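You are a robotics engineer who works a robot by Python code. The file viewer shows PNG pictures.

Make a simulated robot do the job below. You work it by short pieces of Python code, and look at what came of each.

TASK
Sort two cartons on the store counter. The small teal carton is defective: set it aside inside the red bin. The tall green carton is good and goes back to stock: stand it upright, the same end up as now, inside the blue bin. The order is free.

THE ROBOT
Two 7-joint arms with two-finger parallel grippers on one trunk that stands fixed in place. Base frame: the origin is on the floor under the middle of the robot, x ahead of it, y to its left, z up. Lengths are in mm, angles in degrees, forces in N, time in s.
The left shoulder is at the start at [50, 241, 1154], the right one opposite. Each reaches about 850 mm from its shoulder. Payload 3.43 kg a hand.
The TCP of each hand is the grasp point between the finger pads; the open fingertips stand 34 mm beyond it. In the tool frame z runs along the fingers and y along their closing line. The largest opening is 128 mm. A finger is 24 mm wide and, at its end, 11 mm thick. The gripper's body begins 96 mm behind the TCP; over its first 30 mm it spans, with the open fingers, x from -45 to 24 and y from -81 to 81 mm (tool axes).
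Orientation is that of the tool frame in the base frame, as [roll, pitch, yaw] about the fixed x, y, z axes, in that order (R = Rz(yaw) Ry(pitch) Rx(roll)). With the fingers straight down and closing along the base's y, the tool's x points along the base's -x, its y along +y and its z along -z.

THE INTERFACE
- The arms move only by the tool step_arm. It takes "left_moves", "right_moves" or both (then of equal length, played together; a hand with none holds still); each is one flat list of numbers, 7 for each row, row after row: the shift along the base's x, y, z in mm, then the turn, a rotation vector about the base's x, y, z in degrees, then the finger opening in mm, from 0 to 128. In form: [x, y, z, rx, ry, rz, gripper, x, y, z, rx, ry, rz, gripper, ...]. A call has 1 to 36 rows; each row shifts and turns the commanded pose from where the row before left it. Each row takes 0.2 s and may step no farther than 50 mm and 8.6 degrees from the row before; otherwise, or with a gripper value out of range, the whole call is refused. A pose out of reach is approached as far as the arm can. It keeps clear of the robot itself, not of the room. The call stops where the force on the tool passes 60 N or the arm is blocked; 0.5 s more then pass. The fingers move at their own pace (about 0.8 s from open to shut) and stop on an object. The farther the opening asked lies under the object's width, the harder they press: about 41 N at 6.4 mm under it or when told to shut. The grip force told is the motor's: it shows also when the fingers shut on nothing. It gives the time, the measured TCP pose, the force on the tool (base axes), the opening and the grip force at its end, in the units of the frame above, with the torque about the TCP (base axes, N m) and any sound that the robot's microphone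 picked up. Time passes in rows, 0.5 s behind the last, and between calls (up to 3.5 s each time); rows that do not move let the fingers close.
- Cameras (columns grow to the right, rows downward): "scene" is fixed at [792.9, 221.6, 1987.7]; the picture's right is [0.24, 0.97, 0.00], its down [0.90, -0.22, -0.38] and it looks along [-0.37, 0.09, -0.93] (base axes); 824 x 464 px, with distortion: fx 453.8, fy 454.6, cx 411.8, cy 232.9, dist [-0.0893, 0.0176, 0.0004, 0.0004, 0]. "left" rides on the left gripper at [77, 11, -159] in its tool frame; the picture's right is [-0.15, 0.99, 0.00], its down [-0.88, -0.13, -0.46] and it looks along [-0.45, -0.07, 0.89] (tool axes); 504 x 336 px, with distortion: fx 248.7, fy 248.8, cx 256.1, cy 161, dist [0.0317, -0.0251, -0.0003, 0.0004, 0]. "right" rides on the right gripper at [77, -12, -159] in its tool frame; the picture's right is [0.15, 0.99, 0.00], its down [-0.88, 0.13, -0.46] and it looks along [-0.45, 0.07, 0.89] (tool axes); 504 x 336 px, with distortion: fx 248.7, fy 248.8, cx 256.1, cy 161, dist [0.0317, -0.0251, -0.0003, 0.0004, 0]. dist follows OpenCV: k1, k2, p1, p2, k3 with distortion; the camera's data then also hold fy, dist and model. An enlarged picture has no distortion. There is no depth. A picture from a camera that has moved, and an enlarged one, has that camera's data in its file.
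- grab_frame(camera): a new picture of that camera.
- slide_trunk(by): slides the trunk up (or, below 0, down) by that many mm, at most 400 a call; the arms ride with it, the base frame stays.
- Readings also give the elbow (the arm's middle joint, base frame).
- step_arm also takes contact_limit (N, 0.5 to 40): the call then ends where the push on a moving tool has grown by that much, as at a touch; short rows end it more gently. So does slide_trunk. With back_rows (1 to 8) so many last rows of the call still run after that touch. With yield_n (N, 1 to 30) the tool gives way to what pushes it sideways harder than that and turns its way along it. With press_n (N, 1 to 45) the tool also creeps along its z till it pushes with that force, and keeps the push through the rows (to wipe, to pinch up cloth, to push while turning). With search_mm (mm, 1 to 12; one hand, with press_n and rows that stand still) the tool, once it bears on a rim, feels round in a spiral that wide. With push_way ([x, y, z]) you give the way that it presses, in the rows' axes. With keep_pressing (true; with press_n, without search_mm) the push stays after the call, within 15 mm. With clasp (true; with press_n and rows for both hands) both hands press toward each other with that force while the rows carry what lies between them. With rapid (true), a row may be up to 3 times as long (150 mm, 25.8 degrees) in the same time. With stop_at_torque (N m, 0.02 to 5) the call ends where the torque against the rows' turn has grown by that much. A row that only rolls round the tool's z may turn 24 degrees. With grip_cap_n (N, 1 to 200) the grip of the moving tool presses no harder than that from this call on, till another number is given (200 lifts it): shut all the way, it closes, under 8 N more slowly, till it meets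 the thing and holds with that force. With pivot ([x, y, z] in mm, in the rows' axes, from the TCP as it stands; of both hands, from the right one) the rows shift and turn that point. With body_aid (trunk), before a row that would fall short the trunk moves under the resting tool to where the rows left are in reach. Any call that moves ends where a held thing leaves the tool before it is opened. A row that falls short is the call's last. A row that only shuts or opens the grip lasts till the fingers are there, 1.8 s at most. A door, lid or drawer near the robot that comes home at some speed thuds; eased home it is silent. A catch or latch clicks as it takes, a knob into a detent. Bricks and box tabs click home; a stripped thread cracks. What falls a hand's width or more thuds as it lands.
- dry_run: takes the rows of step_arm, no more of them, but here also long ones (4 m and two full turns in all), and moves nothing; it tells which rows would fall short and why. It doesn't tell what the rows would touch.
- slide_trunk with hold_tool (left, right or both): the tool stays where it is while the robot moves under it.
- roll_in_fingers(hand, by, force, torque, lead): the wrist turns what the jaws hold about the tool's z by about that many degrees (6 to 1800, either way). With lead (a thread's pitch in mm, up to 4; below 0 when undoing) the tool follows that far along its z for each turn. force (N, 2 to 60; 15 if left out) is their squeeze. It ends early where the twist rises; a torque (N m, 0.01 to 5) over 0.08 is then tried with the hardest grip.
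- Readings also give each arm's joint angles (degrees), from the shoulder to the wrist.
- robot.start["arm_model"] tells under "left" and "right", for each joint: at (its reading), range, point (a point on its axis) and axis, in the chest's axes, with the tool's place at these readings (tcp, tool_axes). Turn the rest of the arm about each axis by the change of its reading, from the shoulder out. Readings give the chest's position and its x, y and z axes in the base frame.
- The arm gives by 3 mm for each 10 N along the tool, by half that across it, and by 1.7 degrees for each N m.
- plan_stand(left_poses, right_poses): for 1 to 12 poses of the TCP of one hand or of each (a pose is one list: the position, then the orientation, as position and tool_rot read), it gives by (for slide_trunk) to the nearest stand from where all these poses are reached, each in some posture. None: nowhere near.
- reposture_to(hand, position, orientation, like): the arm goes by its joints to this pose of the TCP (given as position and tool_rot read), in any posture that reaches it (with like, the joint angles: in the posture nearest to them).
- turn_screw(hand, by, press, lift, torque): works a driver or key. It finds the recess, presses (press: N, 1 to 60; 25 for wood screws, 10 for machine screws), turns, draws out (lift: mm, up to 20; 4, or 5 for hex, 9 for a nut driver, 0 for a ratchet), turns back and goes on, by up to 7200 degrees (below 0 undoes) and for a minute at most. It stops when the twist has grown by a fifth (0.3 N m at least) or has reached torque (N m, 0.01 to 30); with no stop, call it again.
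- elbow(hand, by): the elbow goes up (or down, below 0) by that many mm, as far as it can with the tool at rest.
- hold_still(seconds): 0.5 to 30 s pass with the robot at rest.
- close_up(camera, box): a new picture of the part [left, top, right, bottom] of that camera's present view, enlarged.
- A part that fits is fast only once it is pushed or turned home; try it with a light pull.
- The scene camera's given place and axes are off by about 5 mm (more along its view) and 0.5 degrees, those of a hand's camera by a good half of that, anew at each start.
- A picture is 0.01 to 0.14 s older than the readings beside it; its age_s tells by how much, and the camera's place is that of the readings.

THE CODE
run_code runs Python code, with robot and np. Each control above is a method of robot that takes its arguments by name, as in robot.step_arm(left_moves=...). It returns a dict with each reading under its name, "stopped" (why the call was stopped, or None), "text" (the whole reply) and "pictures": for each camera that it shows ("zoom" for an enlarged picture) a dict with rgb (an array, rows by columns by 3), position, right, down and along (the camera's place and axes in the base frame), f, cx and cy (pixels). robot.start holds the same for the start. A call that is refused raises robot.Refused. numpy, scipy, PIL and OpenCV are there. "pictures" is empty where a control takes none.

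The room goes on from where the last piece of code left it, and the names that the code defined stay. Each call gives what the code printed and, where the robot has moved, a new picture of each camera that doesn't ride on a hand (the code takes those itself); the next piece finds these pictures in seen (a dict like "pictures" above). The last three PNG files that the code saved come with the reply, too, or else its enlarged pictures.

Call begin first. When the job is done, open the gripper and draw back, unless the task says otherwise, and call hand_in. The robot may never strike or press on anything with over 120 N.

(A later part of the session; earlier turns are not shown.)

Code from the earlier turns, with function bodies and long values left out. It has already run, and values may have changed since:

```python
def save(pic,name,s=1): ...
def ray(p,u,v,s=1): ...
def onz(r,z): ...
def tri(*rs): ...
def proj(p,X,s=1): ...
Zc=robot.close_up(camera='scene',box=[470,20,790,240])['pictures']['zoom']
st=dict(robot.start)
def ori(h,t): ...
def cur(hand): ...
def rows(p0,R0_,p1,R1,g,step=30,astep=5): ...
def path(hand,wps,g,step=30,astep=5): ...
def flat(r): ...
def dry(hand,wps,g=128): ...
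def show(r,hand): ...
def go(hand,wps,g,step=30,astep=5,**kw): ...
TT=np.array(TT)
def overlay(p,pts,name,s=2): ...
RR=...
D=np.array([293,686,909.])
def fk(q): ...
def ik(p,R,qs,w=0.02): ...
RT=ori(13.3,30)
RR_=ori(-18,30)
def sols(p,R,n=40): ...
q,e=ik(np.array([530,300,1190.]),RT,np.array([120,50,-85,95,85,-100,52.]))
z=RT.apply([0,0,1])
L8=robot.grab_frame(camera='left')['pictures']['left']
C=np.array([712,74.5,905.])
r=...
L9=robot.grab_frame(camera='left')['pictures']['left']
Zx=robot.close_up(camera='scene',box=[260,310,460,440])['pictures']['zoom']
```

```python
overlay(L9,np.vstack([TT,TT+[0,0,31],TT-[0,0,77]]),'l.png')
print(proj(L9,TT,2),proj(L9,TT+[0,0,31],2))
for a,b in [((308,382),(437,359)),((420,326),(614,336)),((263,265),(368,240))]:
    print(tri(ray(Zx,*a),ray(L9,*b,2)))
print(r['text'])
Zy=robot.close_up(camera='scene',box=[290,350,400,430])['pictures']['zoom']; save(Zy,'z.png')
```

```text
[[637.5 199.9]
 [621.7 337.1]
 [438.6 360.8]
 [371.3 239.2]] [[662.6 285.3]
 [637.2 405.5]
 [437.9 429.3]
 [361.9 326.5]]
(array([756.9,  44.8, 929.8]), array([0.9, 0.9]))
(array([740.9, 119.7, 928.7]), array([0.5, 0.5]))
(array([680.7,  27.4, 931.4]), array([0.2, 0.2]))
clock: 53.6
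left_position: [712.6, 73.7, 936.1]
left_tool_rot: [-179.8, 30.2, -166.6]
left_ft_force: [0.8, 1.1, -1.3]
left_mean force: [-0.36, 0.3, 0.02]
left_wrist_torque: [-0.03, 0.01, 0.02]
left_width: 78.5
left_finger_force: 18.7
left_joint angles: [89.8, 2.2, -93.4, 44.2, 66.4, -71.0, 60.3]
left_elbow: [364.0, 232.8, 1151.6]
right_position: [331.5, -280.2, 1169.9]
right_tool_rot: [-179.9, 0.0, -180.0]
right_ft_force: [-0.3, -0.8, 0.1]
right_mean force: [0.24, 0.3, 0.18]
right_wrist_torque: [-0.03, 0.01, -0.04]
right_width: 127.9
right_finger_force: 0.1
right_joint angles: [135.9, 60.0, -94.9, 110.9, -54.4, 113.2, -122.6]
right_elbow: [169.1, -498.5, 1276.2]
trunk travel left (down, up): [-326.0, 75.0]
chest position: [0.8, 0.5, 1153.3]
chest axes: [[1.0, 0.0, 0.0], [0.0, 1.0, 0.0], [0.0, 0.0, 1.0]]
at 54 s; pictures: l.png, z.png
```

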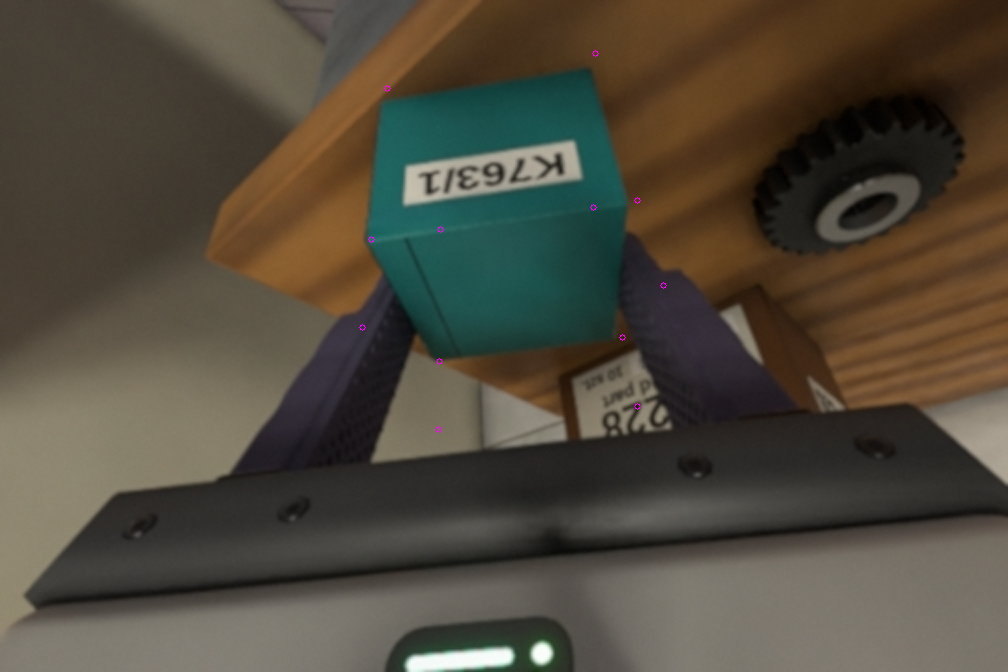

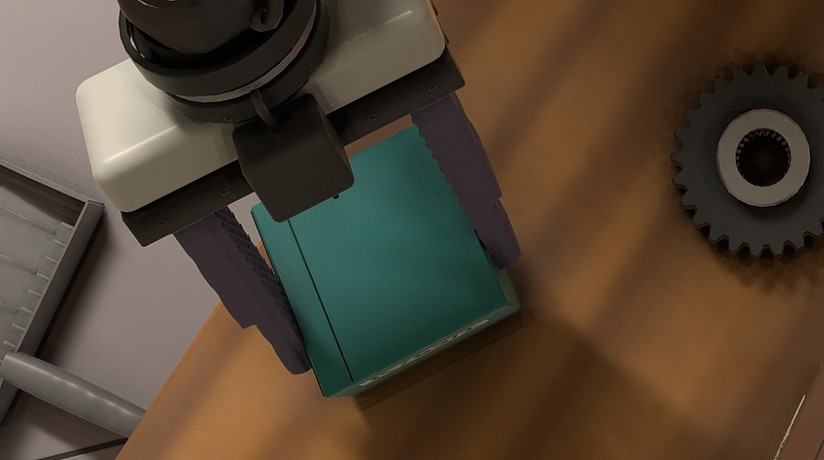

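```python
r=robot.step_arm(left_moves=[0,0,0,0,0,0,104]*4);st.update(r);show(r,'left')
C=np.array([711.5,73.5,902.])
r=go('left',[(C,RT)],104,step=6,contact_limit=6)
if not r['stopped']:
    r=robot.step_arm(left_moves=[0,0,0,0,0,0,0]*8,grip_cap_n=25);st.update(r);show(r,'left')
    for i in range(3):
        r=robot.hold_still(seconds=0.7);st.update(r);print(st['left_width'],st['left_finger_force'],st['left_mean force'],st['left_position'])
L10=robot.grab_frame(camera='left')['pictures']['left'];overlay(L10,TT,'l.png')
Zy=robot.close_up(camera='scene',box=[290,350,400,430])['pictures']['zoom']; save(Zy,'z.png')
```

```text
stopped: None {'position': [712.6, 73.7, 936.1], 'tool_rot': [-179.8, 30.2, -166.6], 'ft_force': [-0.7, 0.0, 0.5], 'mean force': [-0.07, 0.05, 0.24], 'wrist_torque': [-0.02, 0.01, -0.01], 'width': 103.5, 'finger_force': 0.0, 'joint angles': [89.8, 2.2, -93.4, 44.2, 66.4, -71.0, 60.3], 'elbow': [364.0, 232.8, 1151.6], "joints allow a turn about the tool's z of": [230.0, -110.0]}
stopped: None {'position': [711.0, 74.6, 902.2], 'tool_rot': [179.7, 29.8, -166.7], 'ft_force': [-0.1, -0.2, 0.2], 'wrist_torque': [0.0, 0.05, -0.01], 'width': 103.5, 'finger_force': 0.0, 'joint angles': [86.5, 1.2, -93.9, 42.2, 64.7, -68.6, 60.5], 'elbow': [363.1, 228.3, 1134.1], "joints allow a turn about the tool's z of": [230.0, -110.0]}
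stopped: None {'position': [711.0, 74.5, 901.9], 'tool_rot': [179.8, 29.8, -166.7], 'ft_force': [-0.8, 0.5, -1.4], 'mean force': [-0.11, 0.14, 0.02], 'wrist_torque': [-0.04, -0.03, -0.02], 'width': 78.4, 'finger_force': 23.6, 'joint angles': [86.4, 1.3, -93.9, 42.4, 64.7, -68.5, 60.6], 'elbow': [359.8, 230.0, 1136.6], "joints allow a turn about the tool's z of": [230.0, -110.0]}
78.4 23.8 [0.13, 0.1, 0.33] [711.0, 74.5, 901.9]
78.4 23.6 [-0.08, 0.21, 0.05] [711.0, 74.5, 901.9]
78.4 24.3 [-0.12, 0.5, -0.15] [711.0, 74.5, 901.9]
at 62 s; pictures: scene, l.png, z.png
```

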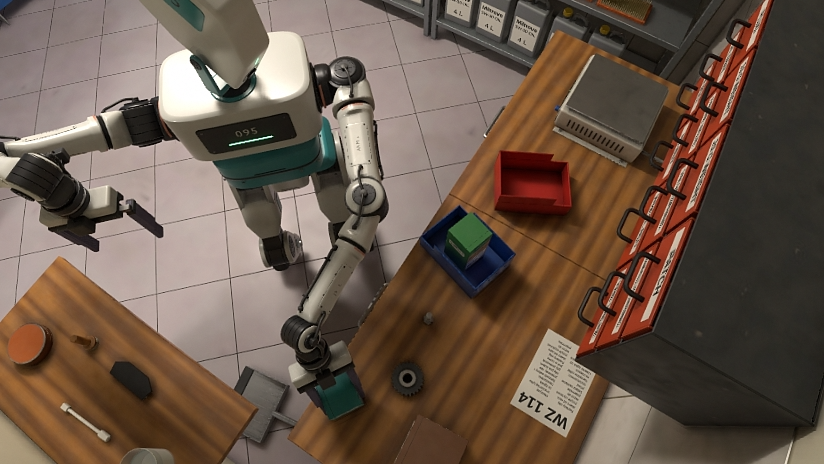

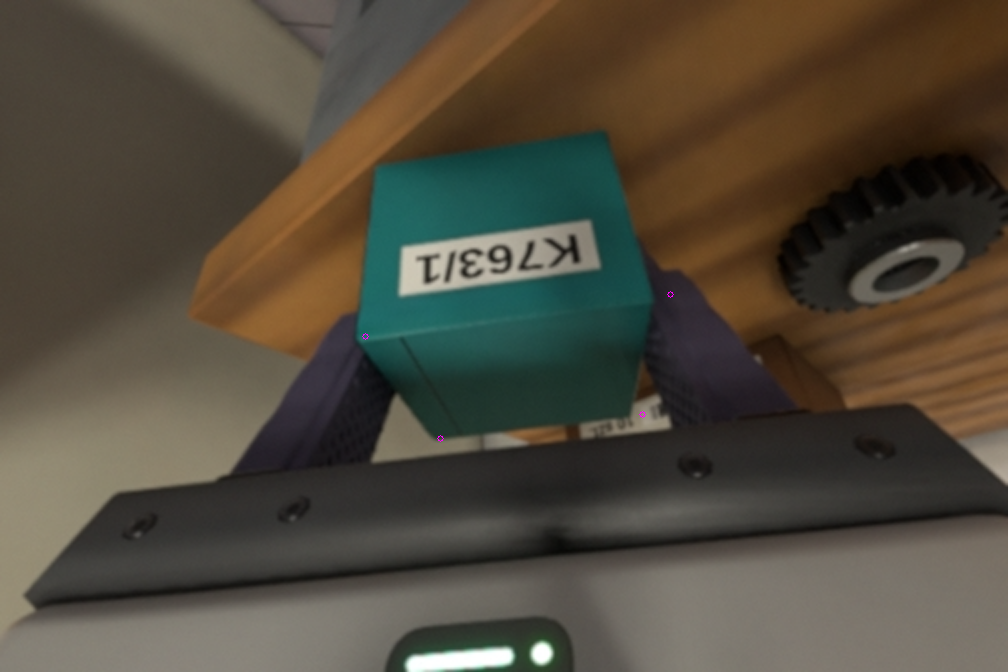

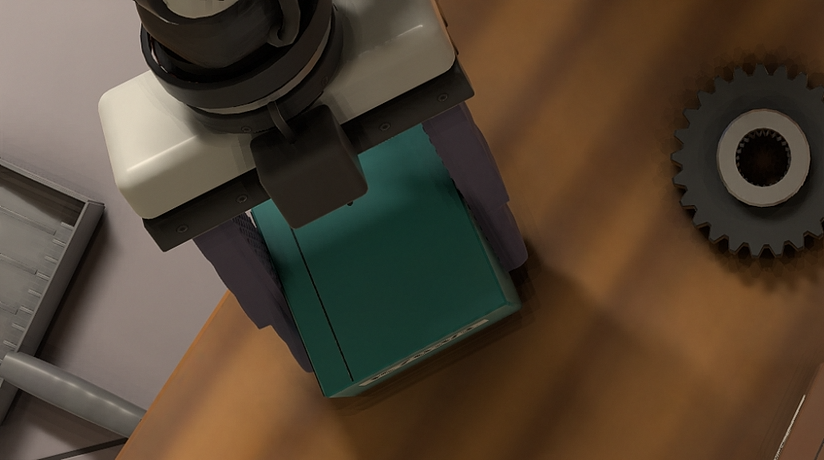

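```python
pC,RCm=cur('left')
r=go('left',[(pC+[0,0,20],RCm)],0,step=4)
r=robot.hold_still(seconds=1.0);st.update(r);show(r,'left')
L11=robot.grab_frame(camera='left')['pictures']['left'];overlay(L11,TT,'l.png')
Zy=robot.close_up(camera='scene',box=[290,350,400,430])['pictures']['zoom']; save(Zy,'z.png')
```

```text
stopped: None {'position': [711.3, 73.5, 920.7], 'tool_rot': [179.7, 29.6, -166.6], 'ft_force': [0.2, 0.6, -1.2], 'wrist_torque': [0.03, 0.01, 0.04], 'width': 78.4, 'finger_force': 23.9, 'joint angles': [87.8, 1.6, -93.3, 43.2, 65.2, -70.1, 60.4], 'elbow': [360.2, 228.4, 1145.3], "joints allow a turn about the tool's z of": [230.0, -110.0]}
stopped: None {'position': [711.4, 73.7, 921.0], 'tool_rot': [179.7, 29.6, -166.6], 'ft_force': [0.2, -0.5, -1.1], 'mean force': [-0.06, 0.12, -1.36], 'wrist_torque': [0.03, 0.01, -0.03], 'width': 78.4, 'finger_force': 24.2, 'joint angles': [87.8, 1.6, -93.3, 43.2, 65.2, -70.0, 60.4], 'elbow': [360.2, 228.4, 1145.3]}
at 64 s; pictures: scene, l.png, z.png
```

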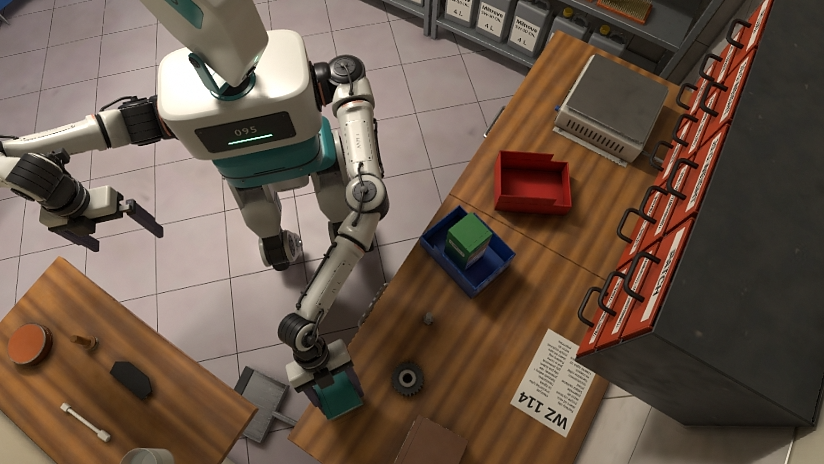

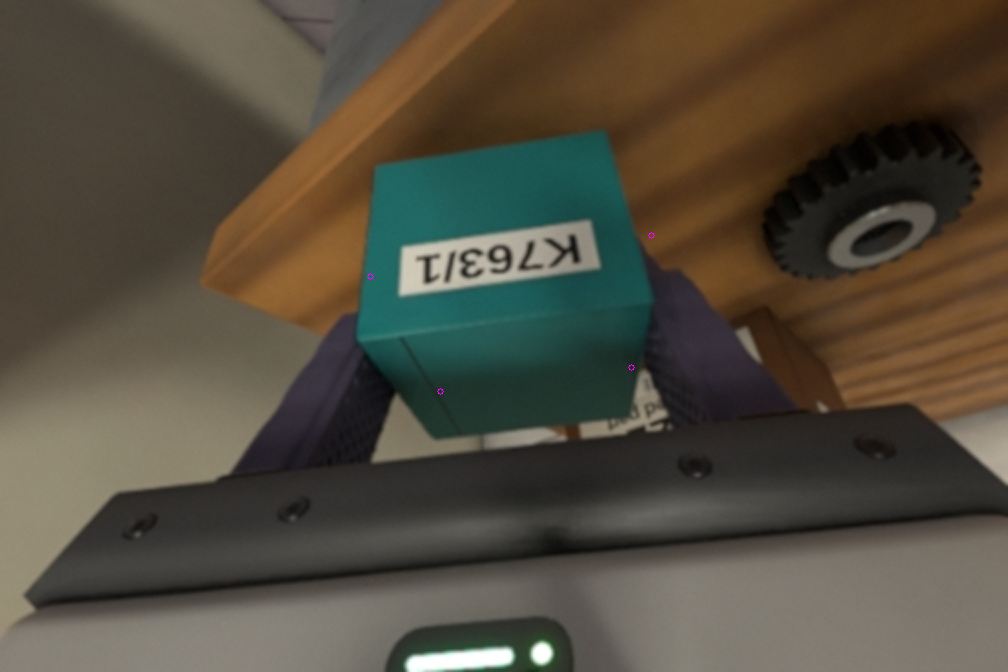

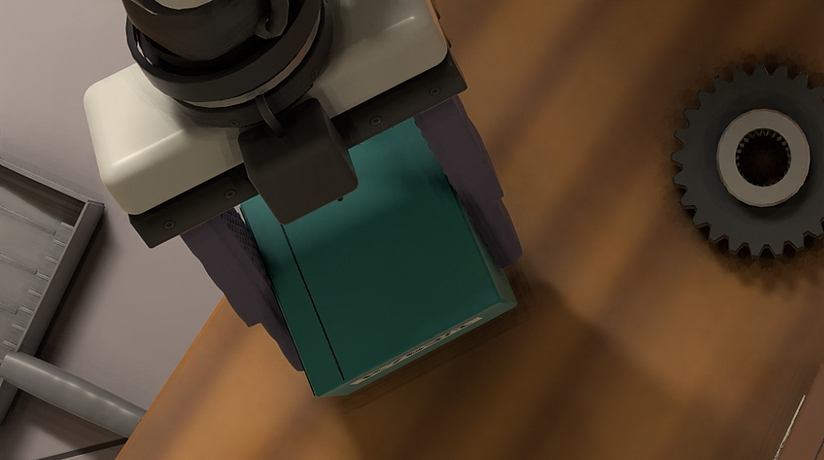

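```python
w1=[((695,85,1000),RT),((620,200,1125),RT),((480,420,1135),ori(0,30))]
w2=[((293,686,1110),RR_)]
dry('left',w1+w2+[((293,686,900),RR_)],0)
r=go('left',w1,0,step=22,astep=4)
Lx=robot.grab_frame(camera='left')['pictures']['left'];save(Lx,'l.png',2)
```

```text
every row is in reach
stopped: None {'position': [480.3, 419.7, 1134.5], 'tool_rot': [-179.8, 30.1, -179.8], 'ft_force': [0.4, 0.5, -1.8], 'wrist_torque': [-0.01, 0.02, 0.01], 'width': 78.4, 'finger_force': 24.0, 'joint angles': [106.8, 77.7, -74.9, 105.5, 87.9, -92.7, 27.5], 'elbow': [130.5, 538.5, 1190.0], "joints allow a turn about the tool's z of": [200.0, -140.0]}
at 69 s; pictures: scene, l.png
```

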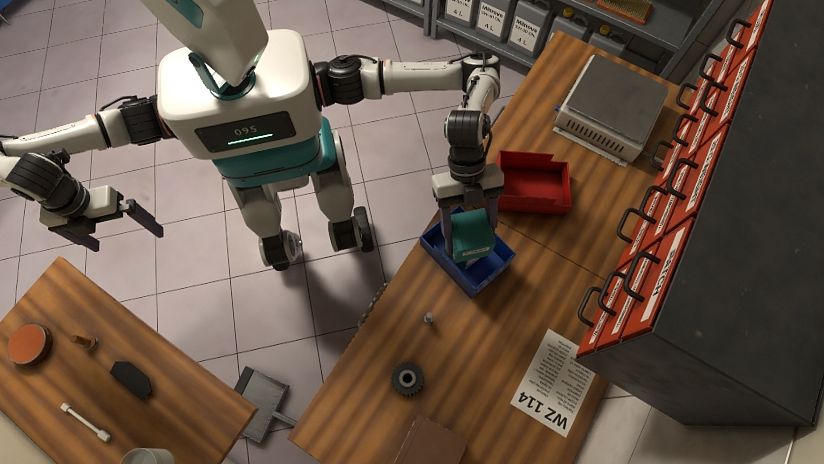

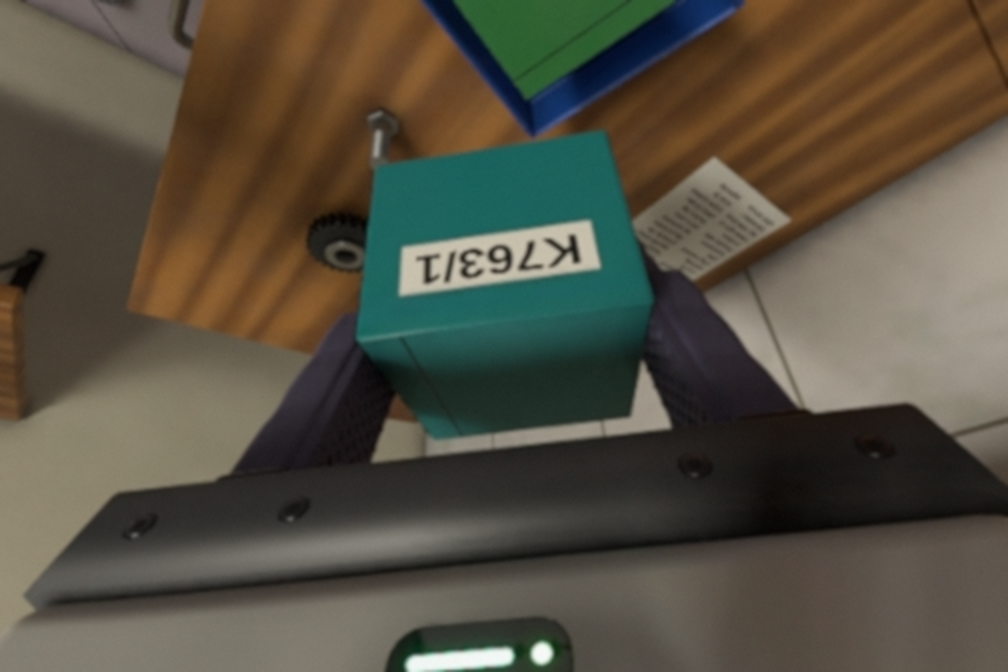

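```python
print('scale base',onz(ray(Zc,237,247),853),onz(ray(Zc,384,314),853))
for zz in (930,960): print('scale top',onz(ray(Zc,262,196),zz),onz(ray(Zc,418,272),zz),onz(ray(Zc,240,225),zz))
r=go('left',[((340,620,1120),ori(-13,30)),((293,686,1060),RR_)],0,step=20,astep=4)
L12=robot.grab_frame(camera='left')['pictures']['left'];overlay(L12,RR,'l.png')
Zy=robot.close_up(camera='scene',box=[460,90,660,230])['pictures']['zoom']; save(Zy,'z.png')
dry('left',[((293,686,900),RR_)],0)
```

```text
scale base [121.9 824.5 853. ] [285.5 994.7 853. ]
scale top [ 91.9 850.9 930. ] [ 267.8 1017.4  930. ] [132.6 801.2 930. ]
scale top [111.7 833.  960. ] [282.7 994.8 960. ] [151.4 784.8 960. ]
stopped: None {'position': [293.5, 685.9, 1060.6], 'tool_rot': [179.9, 29.9, 162.1], 'ft_force': [0.1, -1.2, -1.8], 'wrist_torque': [-0.04, 0.0, -0.02], 'width': 78.4, 'finger_force': 23.5, 'joint angles': [108.4, 107.5, -77.5, 74.3, 99.7, -98.0, -47.7], 'elbow': [-17.8, 545.8, 1134.9], "joints allow a turn about the tool's z of": [120.0, -220.0]}
every row is in reach
at 74 s; pictures: scene, l.png, z.png
```

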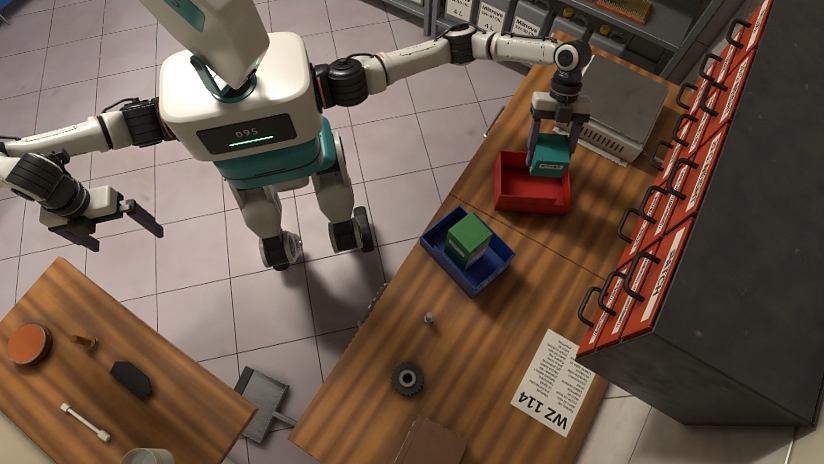

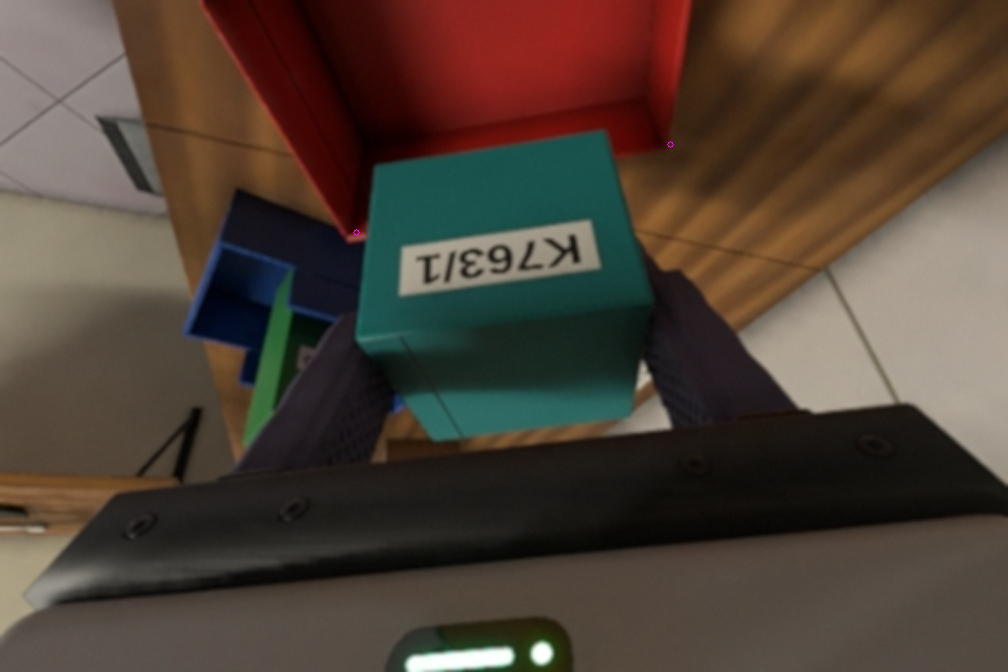

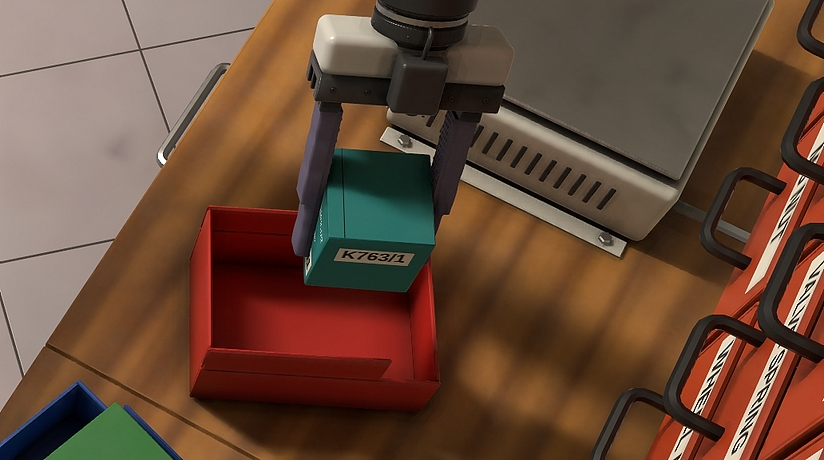

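```python
D=np.array([296,683,906.])
r=go('left',[(D+[0,0,55],RR_)],0,step=10,contact_limit=5)
L13=robot.grab_frame(camera='left')['pictures']['left'];overlay(L13,RR,'l.png')
Zy=robot.close_up(camera='scene',box=[460,90,660,230])['pictures']['zoom']; save(Zy,'z.png')
```

```text
stopped: None {'position': [294.8, 683.2, 960.9], 'tool_rot': [179.9, 30.0, 161.6], 'ft_force': [-0.2, 0.6, -0.9], 'wrist_torque': [-0.04, -0.03, 0.0], 'width': 78.4, 'finger_force': 23.5, 'joint angles': [106.7, 113.5, -95.0, 79.0, 105.4, -80.6, -53.4], 'elbow': [-49.7, 532.7, 1121.5], "joints allow a turn about the tool's z of": [120.0, -230.0]}
at 78 s; pictures: scene, l.png, z.png
```

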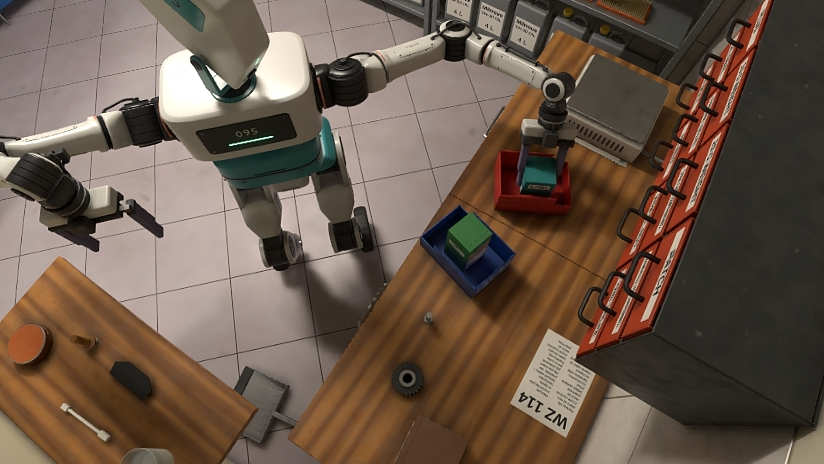

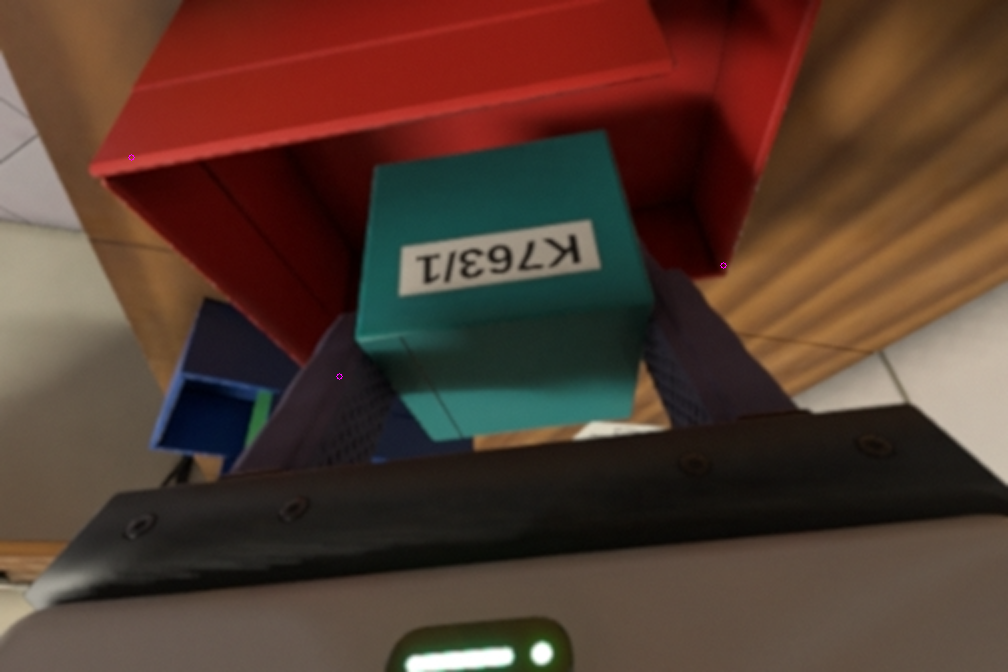

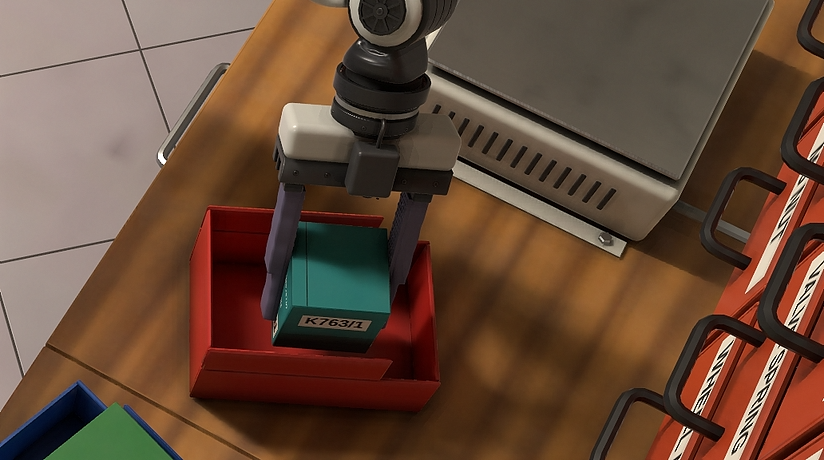

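```python
r=go('left',[(D+[0,0,12],RR_)],0,step=6,contact_limit=4)
if not r['stopped']:
    r=go('left',[(D+[0,0,-7],RR_)],0,step=1.5,contact_limit=3)
r=robot.hold_still(seconds=0.8);st.update(r);show(r,'left')
L14=robot.grab_frame(camera='left')['pictures']['left'];save(L14,'l.png',2)
Zy=robot.close_up(camera='scene',box=[460,90,660,230])['pictures']['zoom']; save(Zy,'z.png')
```

```text
stopped: None {'position': [295.2, 683.3, 917.2], 'tool_rot': [-179.9, 29.9, 162.2], 'ft_force': [0.8, 0.4, -1.3], 'wrist_torque': [0.01, 0.02, -0.01], 'width': 78.4, 'finger_force': 24.4, 'joint angles': [108.5, 114.2, -103.3, 78.8, 106.2, -74.2, -55.5], 'elbow': [-50.5, 531.8, 1112.4], "joints allow a turn about the tool's z of": [110.0, -230.0]}
stopped: stopped in row 12 (left hand): the force on the tool changed by as much as was asked; the commanded pose now lies on the row's line, as far along as the tool got {'position': [295.6, 683.3, 906.0], 'tool_rot': [-180.0, 30.2, 162.2], 'ft_force': [-0.2, 0.8, -0.1], 'wrist_torque': [0.03, 0.07, 0.0], 'width': 78.4, 'finger_force': 23.6, 'joint angles': [108.7, 114.3, -105.6, 78.5, 107.2, -72.1, -56.7], 'elbow': [-53.1, 532.9, 1111.0], "joints allow a turn about the tool's z of": [110.0, -230.0]}
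stopped: None {'position': [295.6, 683.4, 906.1], 'tool_rot': [-180.0, 30.2, 162.2], 'ft_force': [-0.3, -1.0, 0.2], 'mean force': [-0.28, -0.11, 0.17], 'wrist_torque': [0.0, 0.08, 0.02], 'width': 78.4, 'finger_force': 23.6, 'joint angles': [108.7, 114.3, -105.6, 78.5, 107.2, -72.1, -56.7], 'elbow': [-53.1, 532.9, 1111.0]}
at 84 s; pictures: scene, l.png, z.png
```

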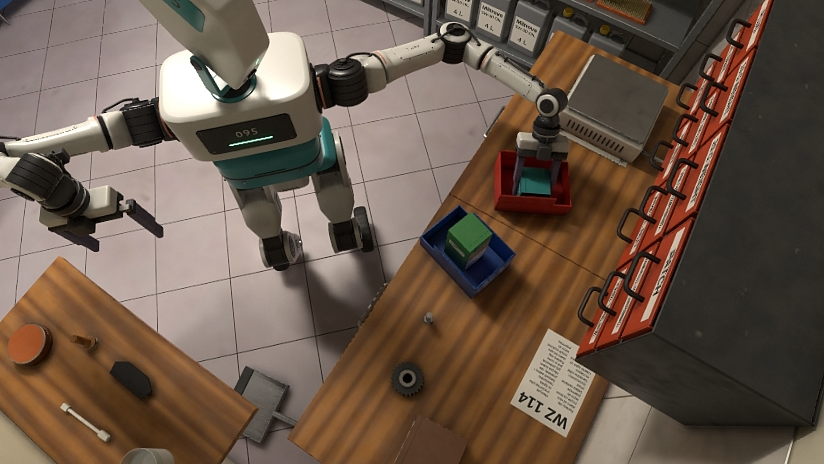

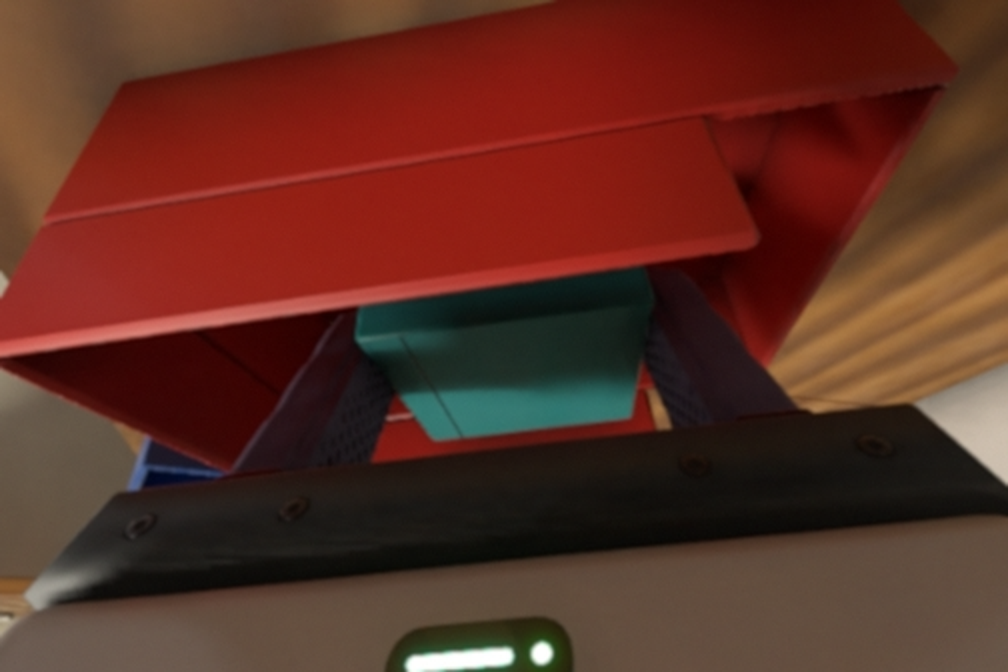

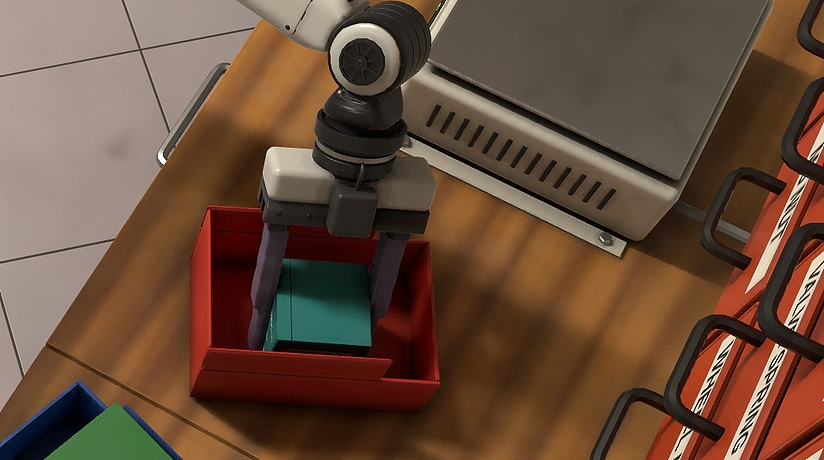

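```python
r=robot.step_arm(left_moves=[0,0,0,0,0,0,102]*5);st.update(r);show(r,'left')
p,R=cur('left')
if st['left_width']>95:
    r=go('left',[(p+[0,0,110],RR_)],102,step=10,contact_limit=5)
    if not r['stopped']:
        w=[((290,640,1120),ori(-15,20)),((270,540,1190),ori(-10,15))]
        dry('left',w)
        r=go('left',w,128,step=20,astep=4)
r=robot.hold_still(seconds=2);st.update(r)
L15=robot.grab_frame(camera='left')['pictures']['left'];save(L15,'l.png',2)
Zy=robot.close_up(camera='scene',box=[380,140,650,320])['pictures']['zoom']; save(Zy,'z.png')
```

```text
stopped: None {'position': [295.6, 683.4, 906.1], 'tool_rot': [-180.0, 30.2, 162.2], 'ft_force': [-0.6, -0.6, 0.0], 'mean force': [0.19, -0.08, -0.31], 'wrist_torque': [-0.01, 0.02, -0.02], 'width': 102.4, 'finger_force': 0.0, 'joint angles': [108.7, 114.3, -105.6, 78.5, 107.2, -72.1, -56.7], 'elbow': [-53.1, 532.9, 1111.0], "joints allow a turn about the tool's z of": [110.0, -230.0]}
stopped: None {'position': [296.1, 682.9, 1014.6], 'tool_rot': [-179.9, 30.4, 161.8], 'ft_force': [-0.3, 0.8, 0.0], 'wrist_torque': [0.02, 0.01, 0.01], 'width': 102.4, 'finger_force': 0.1, 'joint angles': [105.4, 110.8, -84.6, 77.1, 104.0, -88.9, -50.3], 'elbow': [-37.0, 538.3, 1133.3], "joints allow a turn about the tool's z of": [120.0, -220.0]}
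every row is in reach
stopped: None {'position': [270.5, 540.7, 1190.2], 'tool_rot': [-180.0, 14.8, 169.9], 'ft_force': [0.5, 0.6, 0.3], 'wrist_torque': [-0.05, 0.01, 0.01], 'width': 127.8, 'finger_force': 0.0, 'joint angles': [55.1, 109.0, -14.7, 95.8, 111.5, -114.7, -7.8], 'elbow': [-20.3, 538.4, 1224.2], "joints allow a turn about the tool's z of": [160.0, -200.0]}
at 95 s; pictures: scene, l.png, z.png
```

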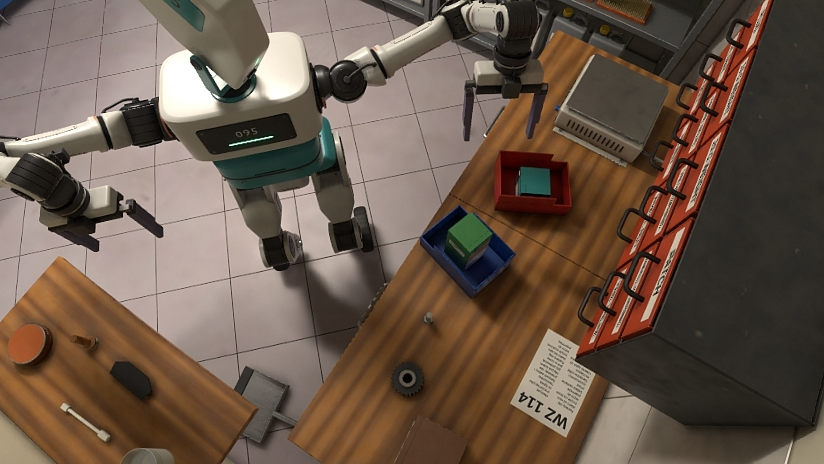

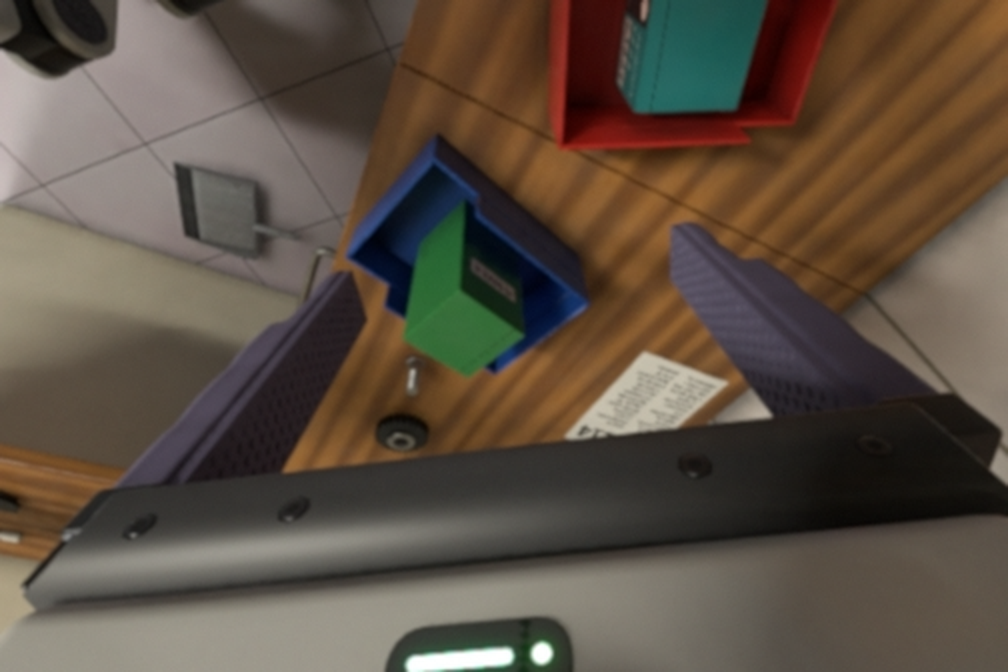

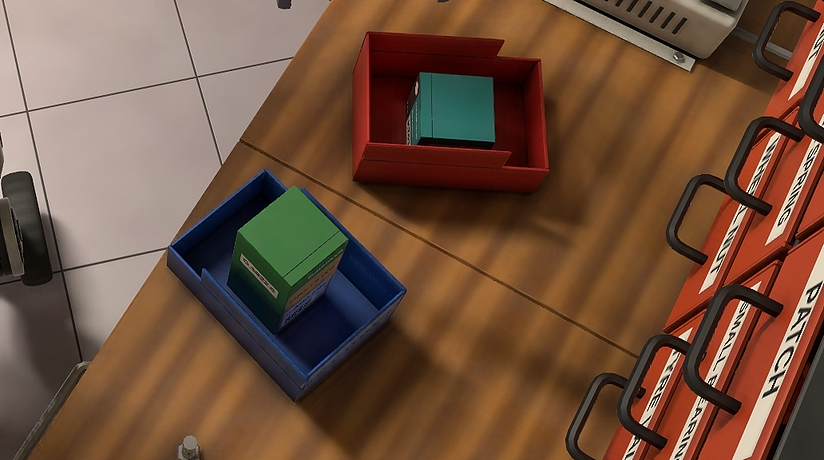

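Request:
hand_in()

```text
Handed in.
```

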